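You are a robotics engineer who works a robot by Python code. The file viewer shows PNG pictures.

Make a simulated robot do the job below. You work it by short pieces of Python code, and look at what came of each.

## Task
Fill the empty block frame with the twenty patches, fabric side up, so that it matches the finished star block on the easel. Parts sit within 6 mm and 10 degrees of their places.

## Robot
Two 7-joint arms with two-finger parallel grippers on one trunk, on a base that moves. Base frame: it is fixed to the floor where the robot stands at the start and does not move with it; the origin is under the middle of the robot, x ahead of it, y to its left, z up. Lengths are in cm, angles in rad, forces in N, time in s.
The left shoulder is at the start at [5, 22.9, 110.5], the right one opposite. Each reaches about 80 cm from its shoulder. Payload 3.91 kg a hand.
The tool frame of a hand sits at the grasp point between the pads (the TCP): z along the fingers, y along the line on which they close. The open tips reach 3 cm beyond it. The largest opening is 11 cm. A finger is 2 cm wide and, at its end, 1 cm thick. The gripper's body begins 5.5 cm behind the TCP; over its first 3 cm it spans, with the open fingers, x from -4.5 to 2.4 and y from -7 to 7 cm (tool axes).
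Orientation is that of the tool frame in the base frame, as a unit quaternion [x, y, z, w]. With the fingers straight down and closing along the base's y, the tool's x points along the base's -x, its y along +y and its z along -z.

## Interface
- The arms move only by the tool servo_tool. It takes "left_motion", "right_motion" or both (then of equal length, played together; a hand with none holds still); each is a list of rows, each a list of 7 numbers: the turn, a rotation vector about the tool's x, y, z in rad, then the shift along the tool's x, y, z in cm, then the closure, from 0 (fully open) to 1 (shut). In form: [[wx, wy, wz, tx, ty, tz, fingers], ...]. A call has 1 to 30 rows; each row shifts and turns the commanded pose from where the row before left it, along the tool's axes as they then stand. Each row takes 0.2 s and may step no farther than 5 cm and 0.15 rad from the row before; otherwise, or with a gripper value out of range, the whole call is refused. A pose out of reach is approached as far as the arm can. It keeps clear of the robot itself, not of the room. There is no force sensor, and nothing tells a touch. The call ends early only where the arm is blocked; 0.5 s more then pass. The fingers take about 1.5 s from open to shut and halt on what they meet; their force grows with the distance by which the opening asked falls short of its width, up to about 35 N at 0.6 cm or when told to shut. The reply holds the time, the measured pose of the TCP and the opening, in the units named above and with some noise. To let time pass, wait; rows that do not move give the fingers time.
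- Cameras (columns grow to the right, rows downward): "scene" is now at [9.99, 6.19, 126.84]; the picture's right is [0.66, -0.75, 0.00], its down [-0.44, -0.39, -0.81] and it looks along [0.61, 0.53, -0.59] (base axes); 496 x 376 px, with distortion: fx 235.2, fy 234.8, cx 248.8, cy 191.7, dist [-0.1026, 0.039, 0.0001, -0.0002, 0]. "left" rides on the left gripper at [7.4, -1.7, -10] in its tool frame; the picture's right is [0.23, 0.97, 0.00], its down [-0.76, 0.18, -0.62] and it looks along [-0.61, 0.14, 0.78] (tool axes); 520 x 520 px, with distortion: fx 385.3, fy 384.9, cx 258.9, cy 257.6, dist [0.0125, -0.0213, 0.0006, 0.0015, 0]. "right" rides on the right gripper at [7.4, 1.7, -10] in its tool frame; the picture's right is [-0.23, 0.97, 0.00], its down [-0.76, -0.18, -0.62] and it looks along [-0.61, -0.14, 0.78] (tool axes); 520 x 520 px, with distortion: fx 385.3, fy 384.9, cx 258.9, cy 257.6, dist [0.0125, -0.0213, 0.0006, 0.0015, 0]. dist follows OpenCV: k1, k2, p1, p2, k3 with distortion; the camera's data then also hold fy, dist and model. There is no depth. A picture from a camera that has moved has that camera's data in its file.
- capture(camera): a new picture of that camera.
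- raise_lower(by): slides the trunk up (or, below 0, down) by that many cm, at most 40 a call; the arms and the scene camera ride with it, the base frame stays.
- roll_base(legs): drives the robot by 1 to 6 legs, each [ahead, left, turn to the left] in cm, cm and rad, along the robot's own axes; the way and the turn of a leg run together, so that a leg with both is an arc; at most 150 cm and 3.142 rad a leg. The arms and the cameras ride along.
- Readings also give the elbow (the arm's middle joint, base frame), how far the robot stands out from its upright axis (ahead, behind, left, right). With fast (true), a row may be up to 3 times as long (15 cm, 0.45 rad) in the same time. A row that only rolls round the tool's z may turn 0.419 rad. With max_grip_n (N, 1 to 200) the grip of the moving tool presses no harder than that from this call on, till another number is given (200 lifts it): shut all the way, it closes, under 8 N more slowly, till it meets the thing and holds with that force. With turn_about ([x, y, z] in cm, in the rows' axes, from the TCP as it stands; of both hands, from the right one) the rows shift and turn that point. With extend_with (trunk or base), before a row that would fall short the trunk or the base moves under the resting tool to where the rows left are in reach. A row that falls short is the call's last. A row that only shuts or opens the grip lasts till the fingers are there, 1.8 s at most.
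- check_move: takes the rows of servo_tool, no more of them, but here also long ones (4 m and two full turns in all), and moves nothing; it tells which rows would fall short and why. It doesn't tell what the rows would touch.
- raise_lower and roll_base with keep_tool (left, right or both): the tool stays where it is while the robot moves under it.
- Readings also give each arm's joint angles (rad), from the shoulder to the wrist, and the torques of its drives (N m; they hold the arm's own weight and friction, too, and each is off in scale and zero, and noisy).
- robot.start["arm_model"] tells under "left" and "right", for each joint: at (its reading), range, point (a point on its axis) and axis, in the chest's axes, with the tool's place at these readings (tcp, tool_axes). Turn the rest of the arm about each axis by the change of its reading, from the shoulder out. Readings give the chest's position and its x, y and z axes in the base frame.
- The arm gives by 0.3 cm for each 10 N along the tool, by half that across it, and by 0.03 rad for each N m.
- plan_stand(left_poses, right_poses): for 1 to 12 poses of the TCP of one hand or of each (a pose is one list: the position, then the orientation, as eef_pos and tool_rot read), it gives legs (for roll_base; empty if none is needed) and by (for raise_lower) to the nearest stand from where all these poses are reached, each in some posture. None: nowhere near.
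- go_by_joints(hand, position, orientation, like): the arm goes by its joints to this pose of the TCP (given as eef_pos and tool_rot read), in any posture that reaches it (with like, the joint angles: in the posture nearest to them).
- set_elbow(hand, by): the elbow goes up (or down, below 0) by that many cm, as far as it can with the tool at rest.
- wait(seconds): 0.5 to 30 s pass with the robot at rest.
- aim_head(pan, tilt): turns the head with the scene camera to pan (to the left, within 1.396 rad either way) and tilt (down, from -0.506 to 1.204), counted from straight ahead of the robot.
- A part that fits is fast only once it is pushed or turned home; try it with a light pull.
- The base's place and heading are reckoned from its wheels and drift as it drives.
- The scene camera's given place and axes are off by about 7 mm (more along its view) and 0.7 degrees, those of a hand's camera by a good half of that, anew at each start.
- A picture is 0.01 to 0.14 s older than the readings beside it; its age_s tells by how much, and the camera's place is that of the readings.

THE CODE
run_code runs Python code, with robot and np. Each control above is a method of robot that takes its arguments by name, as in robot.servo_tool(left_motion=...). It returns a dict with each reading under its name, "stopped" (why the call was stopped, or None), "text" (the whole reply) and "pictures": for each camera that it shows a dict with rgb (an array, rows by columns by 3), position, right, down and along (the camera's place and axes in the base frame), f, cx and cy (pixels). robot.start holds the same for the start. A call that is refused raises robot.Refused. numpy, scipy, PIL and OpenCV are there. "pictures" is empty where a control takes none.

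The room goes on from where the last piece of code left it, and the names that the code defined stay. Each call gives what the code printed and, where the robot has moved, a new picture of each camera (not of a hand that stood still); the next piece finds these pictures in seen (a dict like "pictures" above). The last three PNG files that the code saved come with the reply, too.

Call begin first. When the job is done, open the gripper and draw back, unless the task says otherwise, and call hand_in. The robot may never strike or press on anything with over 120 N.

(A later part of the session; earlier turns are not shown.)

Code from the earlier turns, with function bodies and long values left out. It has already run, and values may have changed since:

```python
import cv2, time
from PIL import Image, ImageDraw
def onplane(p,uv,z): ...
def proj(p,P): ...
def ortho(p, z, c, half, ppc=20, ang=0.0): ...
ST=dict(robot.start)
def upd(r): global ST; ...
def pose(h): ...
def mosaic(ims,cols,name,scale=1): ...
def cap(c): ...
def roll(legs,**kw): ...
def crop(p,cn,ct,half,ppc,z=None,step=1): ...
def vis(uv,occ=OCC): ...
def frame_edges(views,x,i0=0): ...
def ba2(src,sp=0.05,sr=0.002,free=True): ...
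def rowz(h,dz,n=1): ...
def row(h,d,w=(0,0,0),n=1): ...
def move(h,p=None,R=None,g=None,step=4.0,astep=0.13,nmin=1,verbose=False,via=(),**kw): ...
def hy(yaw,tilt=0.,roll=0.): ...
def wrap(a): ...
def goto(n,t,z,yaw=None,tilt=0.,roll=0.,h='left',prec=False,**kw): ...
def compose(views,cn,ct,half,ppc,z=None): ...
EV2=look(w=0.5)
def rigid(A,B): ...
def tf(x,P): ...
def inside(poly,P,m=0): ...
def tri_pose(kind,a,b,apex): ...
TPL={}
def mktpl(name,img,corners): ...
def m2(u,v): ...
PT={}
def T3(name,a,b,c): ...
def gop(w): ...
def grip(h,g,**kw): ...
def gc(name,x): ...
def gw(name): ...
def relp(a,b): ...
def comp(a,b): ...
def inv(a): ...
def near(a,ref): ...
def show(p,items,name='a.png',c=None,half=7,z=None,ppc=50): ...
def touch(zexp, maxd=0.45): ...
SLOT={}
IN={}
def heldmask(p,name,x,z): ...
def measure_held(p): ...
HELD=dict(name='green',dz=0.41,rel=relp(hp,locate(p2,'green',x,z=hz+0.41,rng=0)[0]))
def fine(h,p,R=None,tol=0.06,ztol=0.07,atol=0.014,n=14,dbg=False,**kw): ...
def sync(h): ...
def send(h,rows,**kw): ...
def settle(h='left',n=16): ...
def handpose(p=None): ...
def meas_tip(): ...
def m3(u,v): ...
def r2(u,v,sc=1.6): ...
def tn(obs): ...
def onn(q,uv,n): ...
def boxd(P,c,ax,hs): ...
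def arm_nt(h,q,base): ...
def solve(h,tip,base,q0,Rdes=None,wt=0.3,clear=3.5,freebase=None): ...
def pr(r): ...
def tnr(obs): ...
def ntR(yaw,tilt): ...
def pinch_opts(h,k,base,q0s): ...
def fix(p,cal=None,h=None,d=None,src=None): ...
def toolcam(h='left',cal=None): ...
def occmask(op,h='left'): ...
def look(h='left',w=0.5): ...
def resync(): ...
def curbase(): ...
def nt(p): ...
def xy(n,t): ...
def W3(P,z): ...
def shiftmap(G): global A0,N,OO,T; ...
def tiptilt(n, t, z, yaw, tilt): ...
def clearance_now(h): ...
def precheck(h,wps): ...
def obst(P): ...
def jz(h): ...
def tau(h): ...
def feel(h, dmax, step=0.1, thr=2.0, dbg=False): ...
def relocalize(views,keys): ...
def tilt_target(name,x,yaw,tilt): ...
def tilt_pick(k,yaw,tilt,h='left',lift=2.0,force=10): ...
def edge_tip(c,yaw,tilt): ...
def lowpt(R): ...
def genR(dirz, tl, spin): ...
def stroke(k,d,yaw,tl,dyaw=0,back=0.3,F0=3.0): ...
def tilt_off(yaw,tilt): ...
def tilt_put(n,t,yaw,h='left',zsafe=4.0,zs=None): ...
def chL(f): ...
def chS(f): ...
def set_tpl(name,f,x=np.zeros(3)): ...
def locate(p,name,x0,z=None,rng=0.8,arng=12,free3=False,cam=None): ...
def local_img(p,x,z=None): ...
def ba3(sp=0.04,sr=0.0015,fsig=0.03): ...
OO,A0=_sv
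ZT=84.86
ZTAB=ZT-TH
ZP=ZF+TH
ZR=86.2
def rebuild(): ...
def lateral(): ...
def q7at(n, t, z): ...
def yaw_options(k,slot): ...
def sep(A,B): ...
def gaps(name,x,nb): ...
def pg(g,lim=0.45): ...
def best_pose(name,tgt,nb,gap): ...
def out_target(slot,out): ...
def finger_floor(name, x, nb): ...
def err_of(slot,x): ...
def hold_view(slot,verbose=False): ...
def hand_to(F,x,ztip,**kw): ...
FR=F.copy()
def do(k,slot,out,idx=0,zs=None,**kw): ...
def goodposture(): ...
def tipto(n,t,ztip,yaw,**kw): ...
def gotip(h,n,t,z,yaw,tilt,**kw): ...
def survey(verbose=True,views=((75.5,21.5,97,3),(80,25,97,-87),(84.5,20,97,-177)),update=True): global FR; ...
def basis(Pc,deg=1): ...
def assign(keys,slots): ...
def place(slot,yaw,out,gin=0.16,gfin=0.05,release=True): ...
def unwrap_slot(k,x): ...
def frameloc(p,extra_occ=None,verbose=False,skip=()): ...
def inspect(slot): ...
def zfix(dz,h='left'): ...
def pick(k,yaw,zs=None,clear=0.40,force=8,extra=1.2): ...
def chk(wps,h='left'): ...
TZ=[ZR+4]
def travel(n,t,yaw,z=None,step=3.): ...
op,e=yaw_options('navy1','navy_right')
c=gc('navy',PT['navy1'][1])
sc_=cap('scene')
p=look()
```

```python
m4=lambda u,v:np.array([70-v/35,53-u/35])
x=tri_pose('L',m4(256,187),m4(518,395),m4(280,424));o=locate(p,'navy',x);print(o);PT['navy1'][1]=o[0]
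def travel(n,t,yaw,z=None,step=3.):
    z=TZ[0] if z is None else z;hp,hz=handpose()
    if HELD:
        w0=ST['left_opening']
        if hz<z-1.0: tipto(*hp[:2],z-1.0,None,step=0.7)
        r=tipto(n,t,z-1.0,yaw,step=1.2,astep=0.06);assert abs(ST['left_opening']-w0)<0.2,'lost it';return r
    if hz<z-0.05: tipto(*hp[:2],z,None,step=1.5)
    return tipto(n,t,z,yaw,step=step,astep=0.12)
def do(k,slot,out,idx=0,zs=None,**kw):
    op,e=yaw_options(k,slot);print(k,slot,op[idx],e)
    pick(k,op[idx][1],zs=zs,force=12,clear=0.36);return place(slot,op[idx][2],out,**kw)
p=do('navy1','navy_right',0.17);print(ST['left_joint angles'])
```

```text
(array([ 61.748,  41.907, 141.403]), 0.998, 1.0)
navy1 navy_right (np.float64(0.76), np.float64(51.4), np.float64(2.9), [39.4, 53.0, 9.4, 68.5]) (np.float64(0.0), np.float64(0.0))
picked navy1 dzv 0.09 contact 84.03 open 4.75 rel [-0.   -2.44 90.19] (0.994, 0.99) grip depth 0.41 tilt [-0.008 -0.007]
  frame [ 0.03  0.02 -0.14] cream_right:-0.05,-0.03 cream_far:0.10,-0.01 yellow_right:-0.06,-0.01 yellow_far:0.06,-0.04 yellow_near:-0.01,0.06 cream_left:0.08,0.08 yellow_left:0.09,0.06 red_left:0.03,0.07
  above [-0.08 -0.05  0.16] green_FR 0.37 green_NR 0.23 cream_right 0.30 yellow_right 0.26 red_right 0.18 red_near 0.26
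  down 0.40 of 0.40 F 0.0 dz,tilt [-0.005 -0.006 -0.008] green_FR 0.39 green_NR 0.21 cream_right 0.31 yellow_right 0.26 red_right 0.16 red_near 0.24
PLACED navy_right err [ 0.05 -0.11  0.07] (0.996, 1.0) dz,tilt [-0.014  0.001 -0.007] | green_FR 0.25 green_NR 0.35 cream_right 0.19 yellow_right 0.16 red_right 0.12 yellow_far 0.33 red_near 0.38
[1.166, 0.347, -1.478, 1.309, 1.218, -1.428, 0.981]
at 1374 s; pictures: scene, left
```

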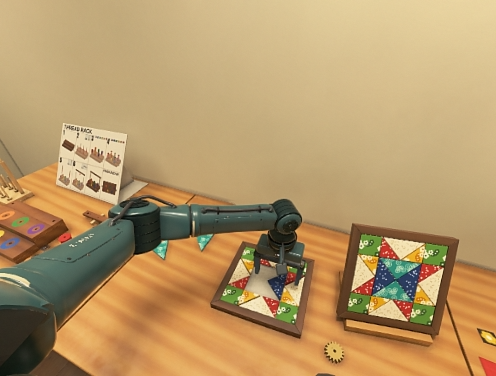

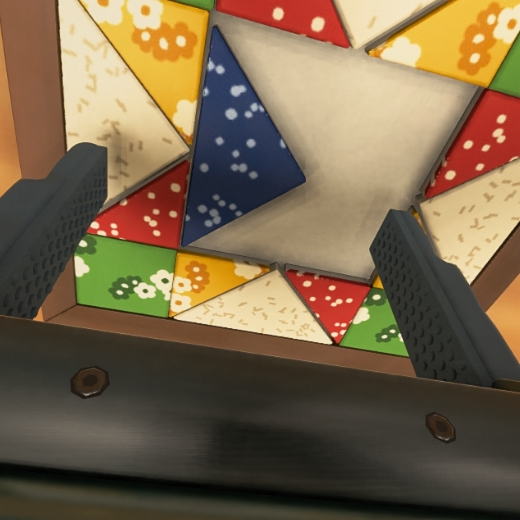

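```python
tipto(72,28,104,0)
r=roll([[0,0,-0.19]]);resync()
r=upd(robot.raise_lower(by=-10));resync();print(r['stopped'],curbase(),nt(pose('right')[0]),pose('right')[0][2],pose('left')[0][2])
def reloc():
    tipto(76,22,97,0,g=0.);settle('left',20)
    p=look();A=[];B=[]
    for k,x in IN.items():
        nm=SLOT[k][0];w=comp(FR,x)
        if nm=='cream' or vis(proj(fix(p),W3(tf(w,TPL[nm]['P']),ZP)),p['occ']).mean()<0.8: continue
        o=locate(p,nm,w,z=ZP,rng=1.2,arng=3)
        if o[1]>0.88: A.append(gc(nm,w));B.append(gc(nm,o[0]))
    G=rigid(np.array(A),np.array(B));print(G,len(A),np.abs(tf(G,np.array(A))-B).max(),tf(G,FR[None,:2])-FR[:2]);shiftmap(G)
reloc();ims=survey(verbose=False)
AT=assign(['teal1','teal2'],['teal_far','teal_near']);print(yaw_options('navy2','navy_left'))
```

```text
base [25.23, 18.23, 0.225] nt [30.157  7.92 ] dt 1.30 ['stands out: [47.5, 29.5, 50.5, 57.6]']
None (np.float64(29.857612442271105), np.float64(8.060787889225148), np.float64(-0.1494032957734581), np.float64(117.37)) [ 46.519 -40.92 ] 108.17 97.15
[ 0.171 -0.16   0.133] 12 0.020379998804841648 [[0.122 0.026]]
FR [79.908 20.657  2.884]
green_FR 3 [ 0.1  -0.16 -0.03] [0.01 0.   0.1 ]
green_FL 3 [ 0.11  0.11 -0.08] [0.01 0.   0.03]
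green_NL 3 [-0.13  0.16 -0.14] [0.01 0.01 0.06]
green_NR 3 [-0.13 -0.07  0.03] [0.01 0.   0.06]
cream_right 3 [-0.17 -0.16 -0.02] [0.01 0.01 0.04]
cream_far 3 [ 0.1  -0.09 -0.1 ] [0.01 0.01 0.06]
cream_near 3 [-0.1  -0.1  -0.06] [0.01 0.   0.07]
yellow_right 3 [-0.12 -0.18  0.2 ] [0.   0.   0.01]
red_far 3 [ 0.15  0.13 -0.12] [0.   0.   0.01]
red_right 3 [ 0.08 -0.11  0.21] [0.01 0.   0.01]
yellow_far 3 [ 0.19 -0.18 -0.09] [0.01 0.01 0.07]
yellow_near 3 [-0.11  0.15  0.03] [0.01 0.01 0.04]
cream_left 3 [-0.07  0.06  0.13] [0.01 0.01 0.04]
red_near 3 [-0.14 -0.06 -0.46] [0.   0.   0.02]
yellow_left 3 [ 0.13  0.1  -0.52] [0.01 0.   0.04]
red_left 3 [-0.14  0.16 -0.64] [0.01 0.01 0.04]
navy_right 3 [ 0.06 -0.1   0.13] [0.   0.   0.03]
teal1 [88.1 44.5 91.1] teal_near [(np.float64(0.55), np.float64(1.1), np.float64(-87.1), [17.2, 76.4, 14.4, 70.3])]
teal2 [  79.3   55.8 -240. ] teal_far [(np.float64(1.07), np.float64(-150.0), np.float64(-87.1), [23.1, 71.1, 13.7, 75.3])]
([(np.float64(0.54), np.float64(45.1), np.float64(2.9), [13.4, 82.0, 14.4, 68.2]), (np.float64(0.96), np.float64(-134.9), np.float64(-177.1), [13.3, 82.1, 14.6, 74.3])], (np.float64(0.0), np.float64(0.0)))
at 1402 s; pictures: scene, right, left
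```

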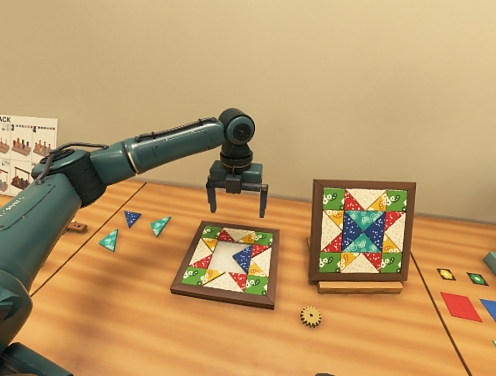

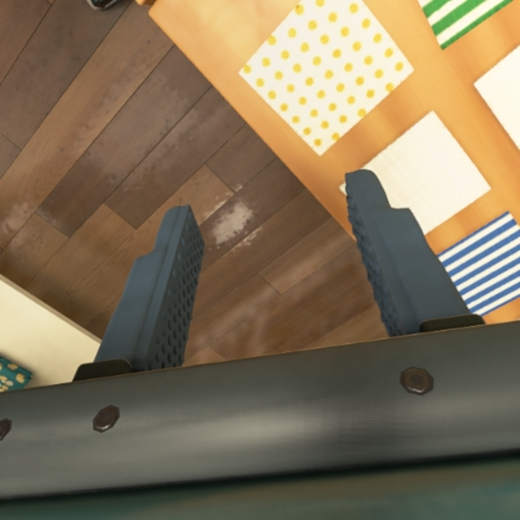

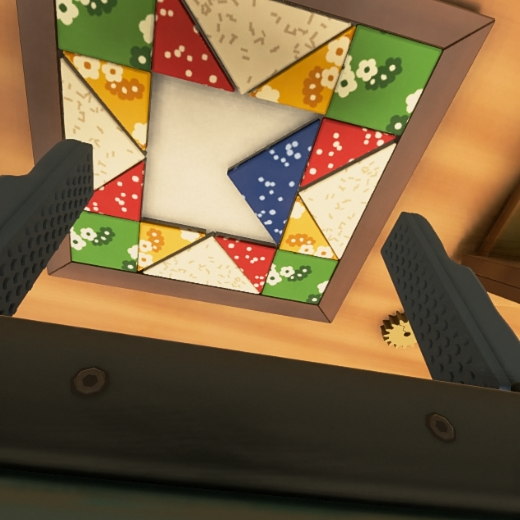

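```python
p=do('teal2','teal_far',0.19);print(ST['left_joint angles']);assert not HELD and ST['left_joint angles'][0]>0.7
p=do('teal1','teal_near',0.19);print(ST['left_joint angles'])
```

```text
teal2 teal_far (np.float64(1.07), np.float64(-150.0), np.float64(-87.1), [23.1, 71.1, 13.7, 75.3]) (np.float64(0.0), np.float64(0.0))
picked teal2 dzv 0.11 contact 84.05 open 4.78 rel [ -0.09   2.41 -89.91] (0.987, 0.99) grip depth 0.43 tilt [ 0.003 -0.   ]
  frame [-0.04 -0.01  0.01] 0out:10:-0.01 green_FL:-0.04,0.01 cream_far:-0.03,-0.02 red_far:-0.04,-0.00 red_right:-0.05,-0.06 red_near:-0.08,-0.03 yellow_left:-0.05,0.01
  above [0.21 0.01 0.  ] green_FR 0.35 green_FL 0.32 cream_far 0.04 red_far 0.04 red_right 0.35 yellow_far 0.09 yellow_left 0.29 navy_right 0.28
  down 0.38 of 0.38 F 0.1 dz,tilt [ 0.006  0.002 -0.001] green_FR 0.35 green_FL 0.28 cream_far 0.27 red_far 0.27 red_right 0.37 yellow_far 0.31 yellow_left 0.31 navy_right 0.19
PLACED teal_far err [ 0.22 -0.06  0.01] (0.992, 1.0) dz,tilt [-0.011 -0.001 -0.   ] | green_FR 0.29 green_FL 0.37 cream_far 0.06 red_far 0.08 red_right 0.28 yellow_far 0.09 yellow_left 0.33 navy_right 0.25
[1.307, 0.71, -1.396, 1.573, 1.375, -1.574, -0.525]
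teal1 teal_near (np.float64(0.55), np.float64(1.1), np.float64(-87.1), [17.2, 76.4, 14.4, 70.3]) (np.float64(0.0), np.float64(0.0))
picked teal1 dzv -0.02 contact 84.04 open 4.75 rel [-0.04 -2.43 90.05] (0.968, 1.0) grip depth 0.51 tilt [-0.005 -0.006]
  frame [ 0.05  0.12 -0.07] cream_right:0.02,0.12 cream_far:0.07,0.11 cream_near:0.04,0.14 yellow_right:0.02,0.12 red_far:0.09,0.10 yellow_far:0.04,0.11 yellow_near:0.06,0.15 yellow_left:0.06,0.12 navy_right:0.04,0.12 teal_far:0.06,0.11
  above [-0.03 -0.04 -0.01] green_NL 0.37 green_NR 0.21 cream_near 0.21 yellow_right 0.32 yellow_near 0.17 red_near 0.19 red_left 0.40 navy_right 0.21 teal_far 0.31
  down 0.30 of 0.30 F 0.9 dz,tilt [ 0.025 -0.006 -0.005] green_NL 0.32 green_NR 0.27 cream_near 0.25 yellow_right 0.42 yellow_near 0.21 red_near 0.17 red_left 0.35 navy_right 0.27 teal_far 0.37
PLACED teal_near err [-0.09 -0.04  0.18] (0.986, 1.0) dz,tilt [ 0.001 -0.006  0.003] | green_NL 0.38 green_NR 0.23 cream_near 0.15 yellow_right 0.33 yellow_near 0.11 red_near 0.14 red_left 0.40 navy_right 0.26 teal_far 0.37
[1.264, 0.798, -1.384, 1.819, 1.354, -1.585, -0.372]
at 1466 s; pictures: scene, left
```

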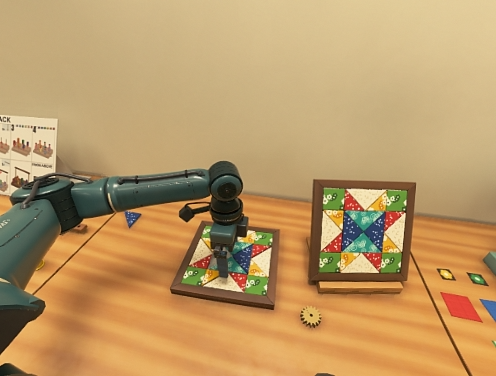

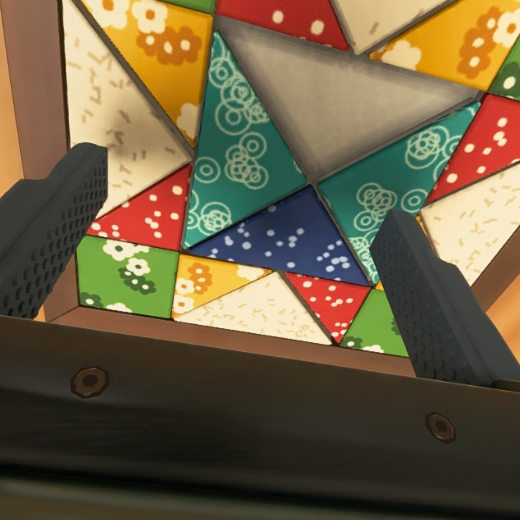

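```python
xb=best_pose('navy',SLOT['navy_left'][1],IN,0.24);print(err_of('navy_left',xb),pg(gaps('navy',xb,IN)))
c=gc('navy',PT['navy2'][1]);tipto(80,40,ZR+4,45)
if chk([(*c,ZR+4,45),(*c,ZTAB-0.3,45)]):
    p=do('navy2','navy_left',0.0,gin=0.24,gfin=0.22);print(ST['left_joint angles'])
```

```text
[ 0.031 -0.01  -0.299] green_FL 0.26 green_NL 0.35 red_far 0.33 yellow_near 0.34 cream_left 0.20 yellow_left 0.23 red_left 0.24 navy_right 0.20 teal_far 0.26 teal_near 0.20
every row is in reach
navy2 navy_left (np.float64(0.54), np.float64(45.1), np.float64(2.9), [13.4, 82.0, 14.4, 68.2]) (np.float64(0.0), np.float64(0.0))
picked navy2 dzv 0.06 contact 84.04 open 4.79 rel [ -0.08   2.43 -89.77] (0.992, 0.99) grip depth 0.44 tilt [0.003 0.004]
  frame [-0.    0.   -0.01] 1out:11:0.04 cream_far:0.07,-0.02 red_far:0.05,-0.00 red_right:0.02,-0.05 yellow_near:-0.05,0.01 cream_left:-0.02,0.04 red_left:-0.04,0.03 navy_right:-0.01,-0.04 teal_near:-0.03,-0.01
  above [ 0.04 -0.   -0.54] green_FL 0.28 green_NL 0.37 red_far 0.37 yellow_near 0.40 cream_left 0.23 yellow_left 0.24 red_left 0.26 navy_right 0.24 teal_far 0.24 teal_near 0.23
  down 0.37 of 0.37 F 0.8 dz,tilt [-0.005  0.005  0.005] green_FL 0.30 green_NL 0.33 red_far 0.41 yellow_near 0.36 cream_left 0.25 yellow_left 0.26 red_left 0.28 navy_right 0.25 teal_far 0.29 teal_near 0.19
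PLACED navy_left err [ 0.02 -0.05 -0.04] (0.994, 1.0) dz,tilt [-0.059  0.004  0.003] | green_FL 0.27 green_NL 0.33 red_far 0.36 yellow_near 0.31 cream_left 0.24 yellow_left 0.25 red_left 0.28 navy_right 0.17 teal_far 0.26 teal_near 0.16
[1.232, 0.82, -1.323, 1.724, 1.344, -1.6, 1.07]
at 1501 s; pictures: scene, left
```

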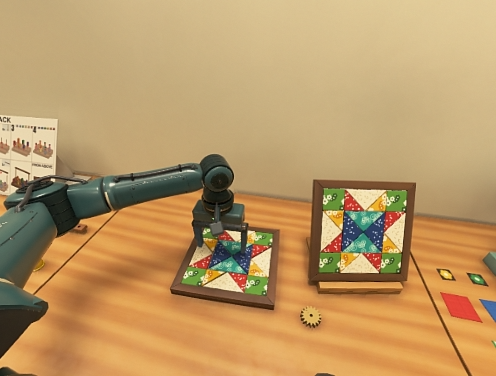

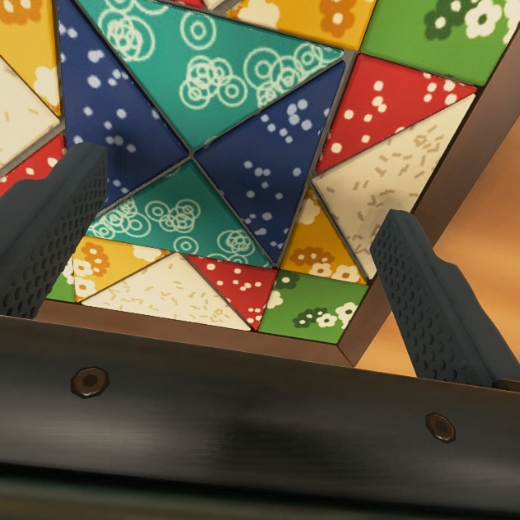

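```python
ims=survey(verbose=False)
for k,x in IN.items():
    nm=SLOT[k][0];R_=[]
    for p in ims:
        w=comp(FR,x)
        if vis(proj(fix(p),W3(tf(w,TPL[nm]['P']),ZP)),p['occ']).mean()<0.9: continue
        o=locate(p,nm,w,z=ZP,rng=0.3,arng=0,free3=True)
        if o[1]>0.88: R_.append(o[0][3:])
    e=err_of(k,x);print('%-13s off %.1f mm  %.1f deg  dz,tilt'%(k,10*np.hypot(*e[:2]),e[2]),np.mean(R_,0).round(3),len(R_))
tipto(77,21,103,3);pf=look()
a=ortho(fix(pf),ZP,xy(*FR[:2]),13,28,A0+np.radians(FR[2]))
H=cv2.getPerspectiveTransform(np.float32([r2(282,470,2),r2(669,480,2),r2(737,887,2),r2(314,1030,2)]),np.float32([[28,28],[700,28],[700,700],[28,700]]))
mosaic([a,cv2.warpPerspective(EV2['rgb'],H,(728,728),flags=cv2.INTER_CUBIC)],2,'a.png')
```

```text
FR [79.891 20.7    2.719]
green_FR 3 [ 0.06 -0.13 -0.08] [0.01 0.01 0.07]
green_FL 3 [ 0.07  0.09 -0.12] [0.01 0.01 0.03]
green_NL 3 [-0.1   0.14 -0.17] [0.01 0.01 0.05]
green_NR 3 [-0.11 -0.03 -0.  ] [0.01 0.01 0.03]
cream_right 3 [-0.18 -0.12 -0.03] [0.02 0.01 0.06]
cream_far 3 [ 0.11 -0.1  -0.03] [0.01 0.   0.03]
cream_near 3 [-0.07 -0.09 -0.07] [0.01 0.01 0.04]
yellow_right 3 [-0.11 -0.14  0.19] [0.01 0.01 0.05]
red_far 3 [0.18 0.11 0.1 ] [0.01 0.   0.01]
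red_right 3 [ 0.05 -0.08  0.19] [0.01 0.01 0.05]
yellow_far 3 [ 0.18 -0.17 -0.25] [0.01 0.01 0.06]
yellow_near 3 [-0.08  0.14  0.03] [0.01 0.01 0.02]
cream_left 3 [-0.07  0.03  0.12] [0.01 0.   0.01]
red_near 3 [-0.12 -0.04 -0.48] [0.01 0.01 0.06]
yellow_left 3 [ 0.11  0.07 -0.53] [0.01 0.   0.02]
red_left 3 [-0.13  0.14 -0.66] [0.01 0.01 0.06]
navy_right 3 [ 0.06 -0.09  0.09] [0.01 0.01 0.04]
teal_far 3 [ 0.21 -0.07  0.  ] [0.01 0.   0.04]
teal_near 3 [-0.08 -0.03  0.19] [0.01 0.01 0.03]
navy_left 3 [ 0.02 -0.07 -0.08] [0.   0.   0.03]
green_FR      off 1.4 mm  -0.1 deg  dz,tilt [0.034 0.002 0.012] 2
green_FL      off 1.1 mm  -0.1 deg  dz,tilt [-0.09   0.005  0.003] 2
green_NL      off 1.7 mm  -0.2 deg  dz,tilt [-0.085  0.004 -0.001] 2
green_NR      off 1.1 mm  -0.0 deg  dz,tilt [0.003 0.001 0.008] 2
cream_right   off 2.1 mm  -0.0 deg  dz,tilt [-0.15  -0.001 -0.005] 2
cream_far     off 1.5 mm  -0.0 deg  dz,tilt [-0.143 -0.002 -0.003] 2
cream_near    off 1.2 mm  -0.1 deg  dz,tilt [-0.16   0.004 -0.   ] 1
yellow_right  off 1.8 mm  0.2 deg  dz,tilt [-0.024  0.001 -0.011] 3
red_far       off 2.1 mm  0.1 deg  dz,tilt [-0.118 -0.003  0.003] 3
red_right     off 1.0 mm  0.2 deg  dz,tilt [-0.096  0.001  0.003] 2
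yellow_far    off 2.5 mm  -0.2 deg  dz,tilt [-0.063  0.003 -0.001] 3
yellow_near   off 1.6 mm  0.0 deg  dz,tilt [-0.06   0.006 -0.005] 3
cream_left    off 0.8 mm  0.1 deg  dz,tilt [-0.204  0.    -0.   ] 1
red_near      off 1.3 mm  -0.5 deg  dz,tilt [-0.08   0.005  0.005] 3
yellow_left   off 1.3 mm  -0.5 deg  dz,tilt [-0.098  0.001  0.001] 3
red_left      off 1.9 mm  -0.7 deg  dz,tilt [-0.122 -0.    -0.003] 2
navy_right    off 1.0 mm  0.1 deg  dz,tilt [-0.094 -0.    -0.006] 3
teal_far      off 2.2 mm  0.0 deg  dz,tilt [-0.115 -0.002 -0.   ] 3
teal_near     off 0.8 mm  0.2 deg  dz,tilt [-0.097  0.     0.004] 3
navy_left     off 0.7 mm  -0.1 deg  dz,tilt [-0.102 -0.002  0.002] 3
at 1515 s; pictures: scene, left, a.png
```

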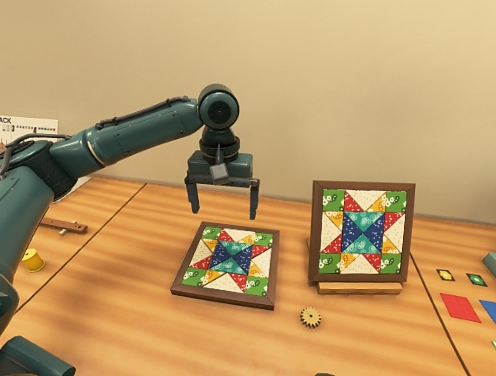

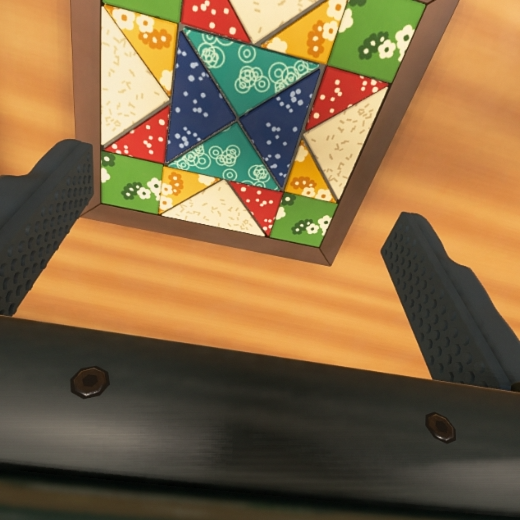

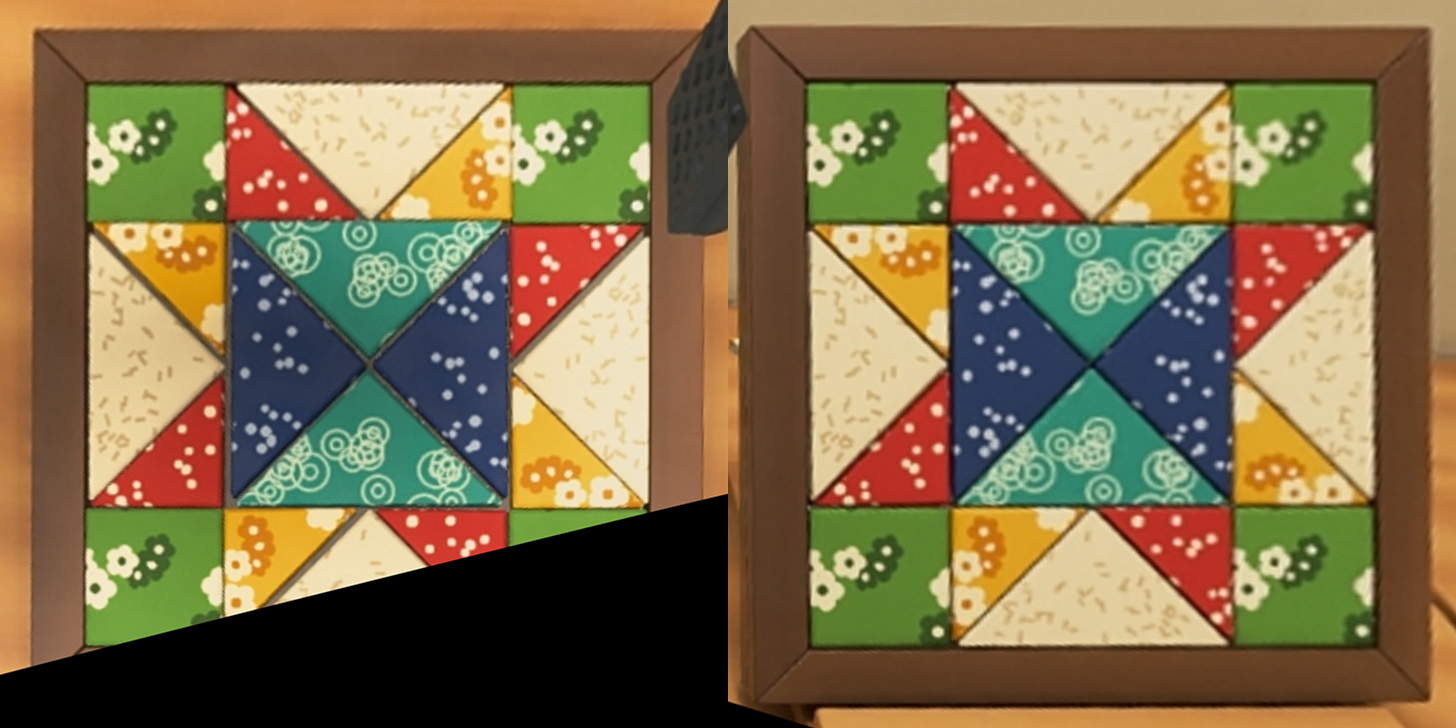

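```python
tipto(70,21,103,3,g=0.);pf=look()
Image.fromarray(ortho(fix(pf),ZP,xy(*FR[:2]),13,28,A0+np.radians(FR[2]))).save('a.png')
sync('right');grip('right',0.,max_grip_n=200)
tipto(66,42,105,-20)
r=roll([[-14,0,0]]);upd(robot.aim_head(pan=0.2,tilt=0.6));upd(robot.wait(seconds=2))
p=cap('scene');Image.fromarray(p['rgb']).resize((1240,940),Image.LANCZOS).save('b.png');print(ST['left_opening'],ST['right_opening'])
```

```text
base [11.03, 15.17, 0.231] nt [15.685 10.451] dt 1.60 ['stands out: [35.3, 29.5, 60.1, 57.6]']
11.01 11.0
at 1524 s; pictures: scene, right, left, a.png, b.png
```

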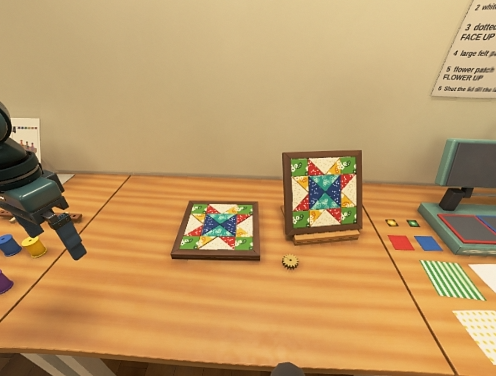

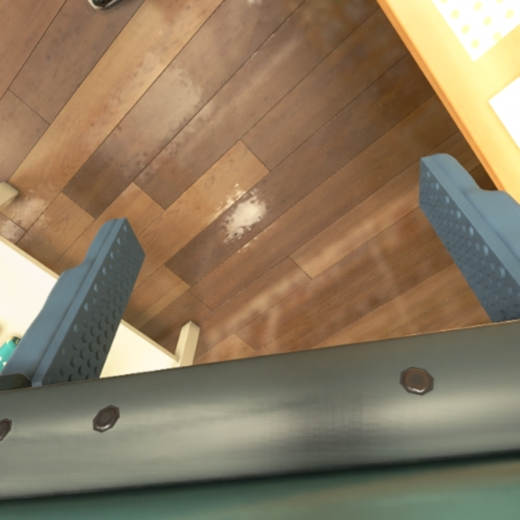

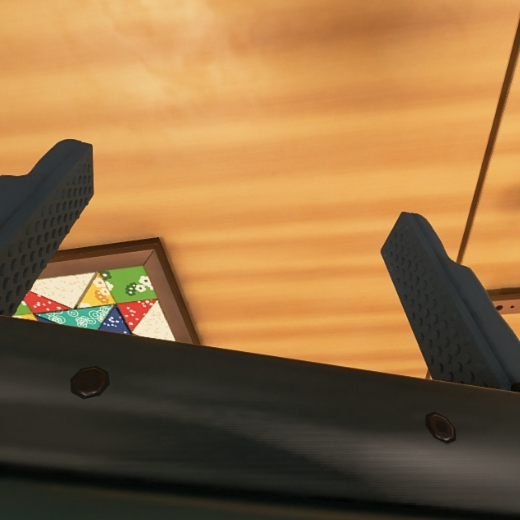

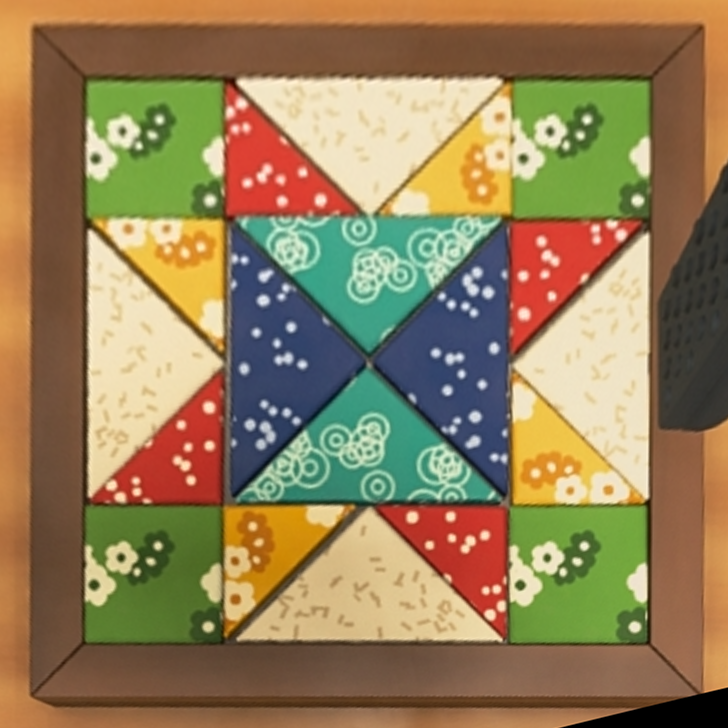

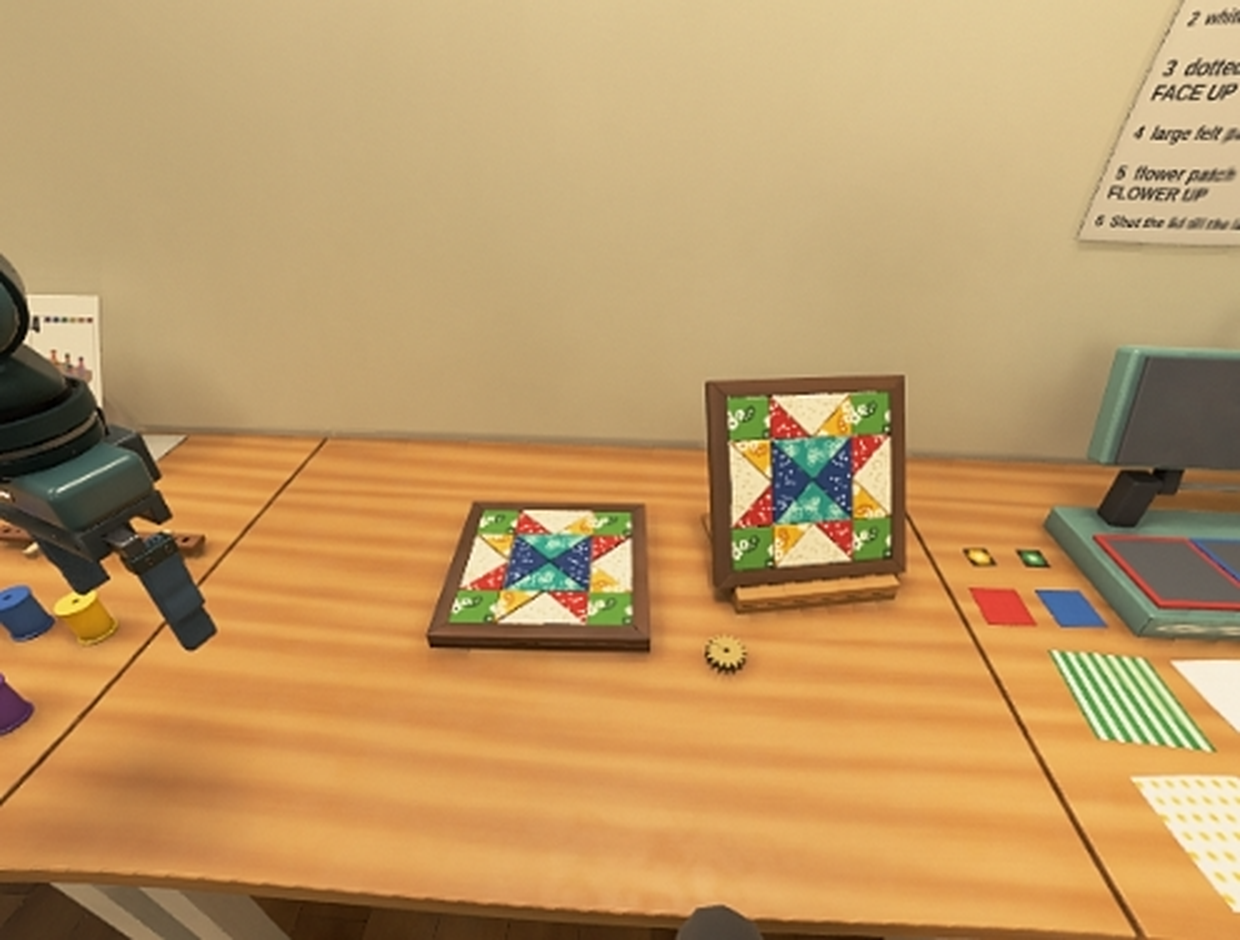

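Request:
hand_in()

```text
Handed in.
```

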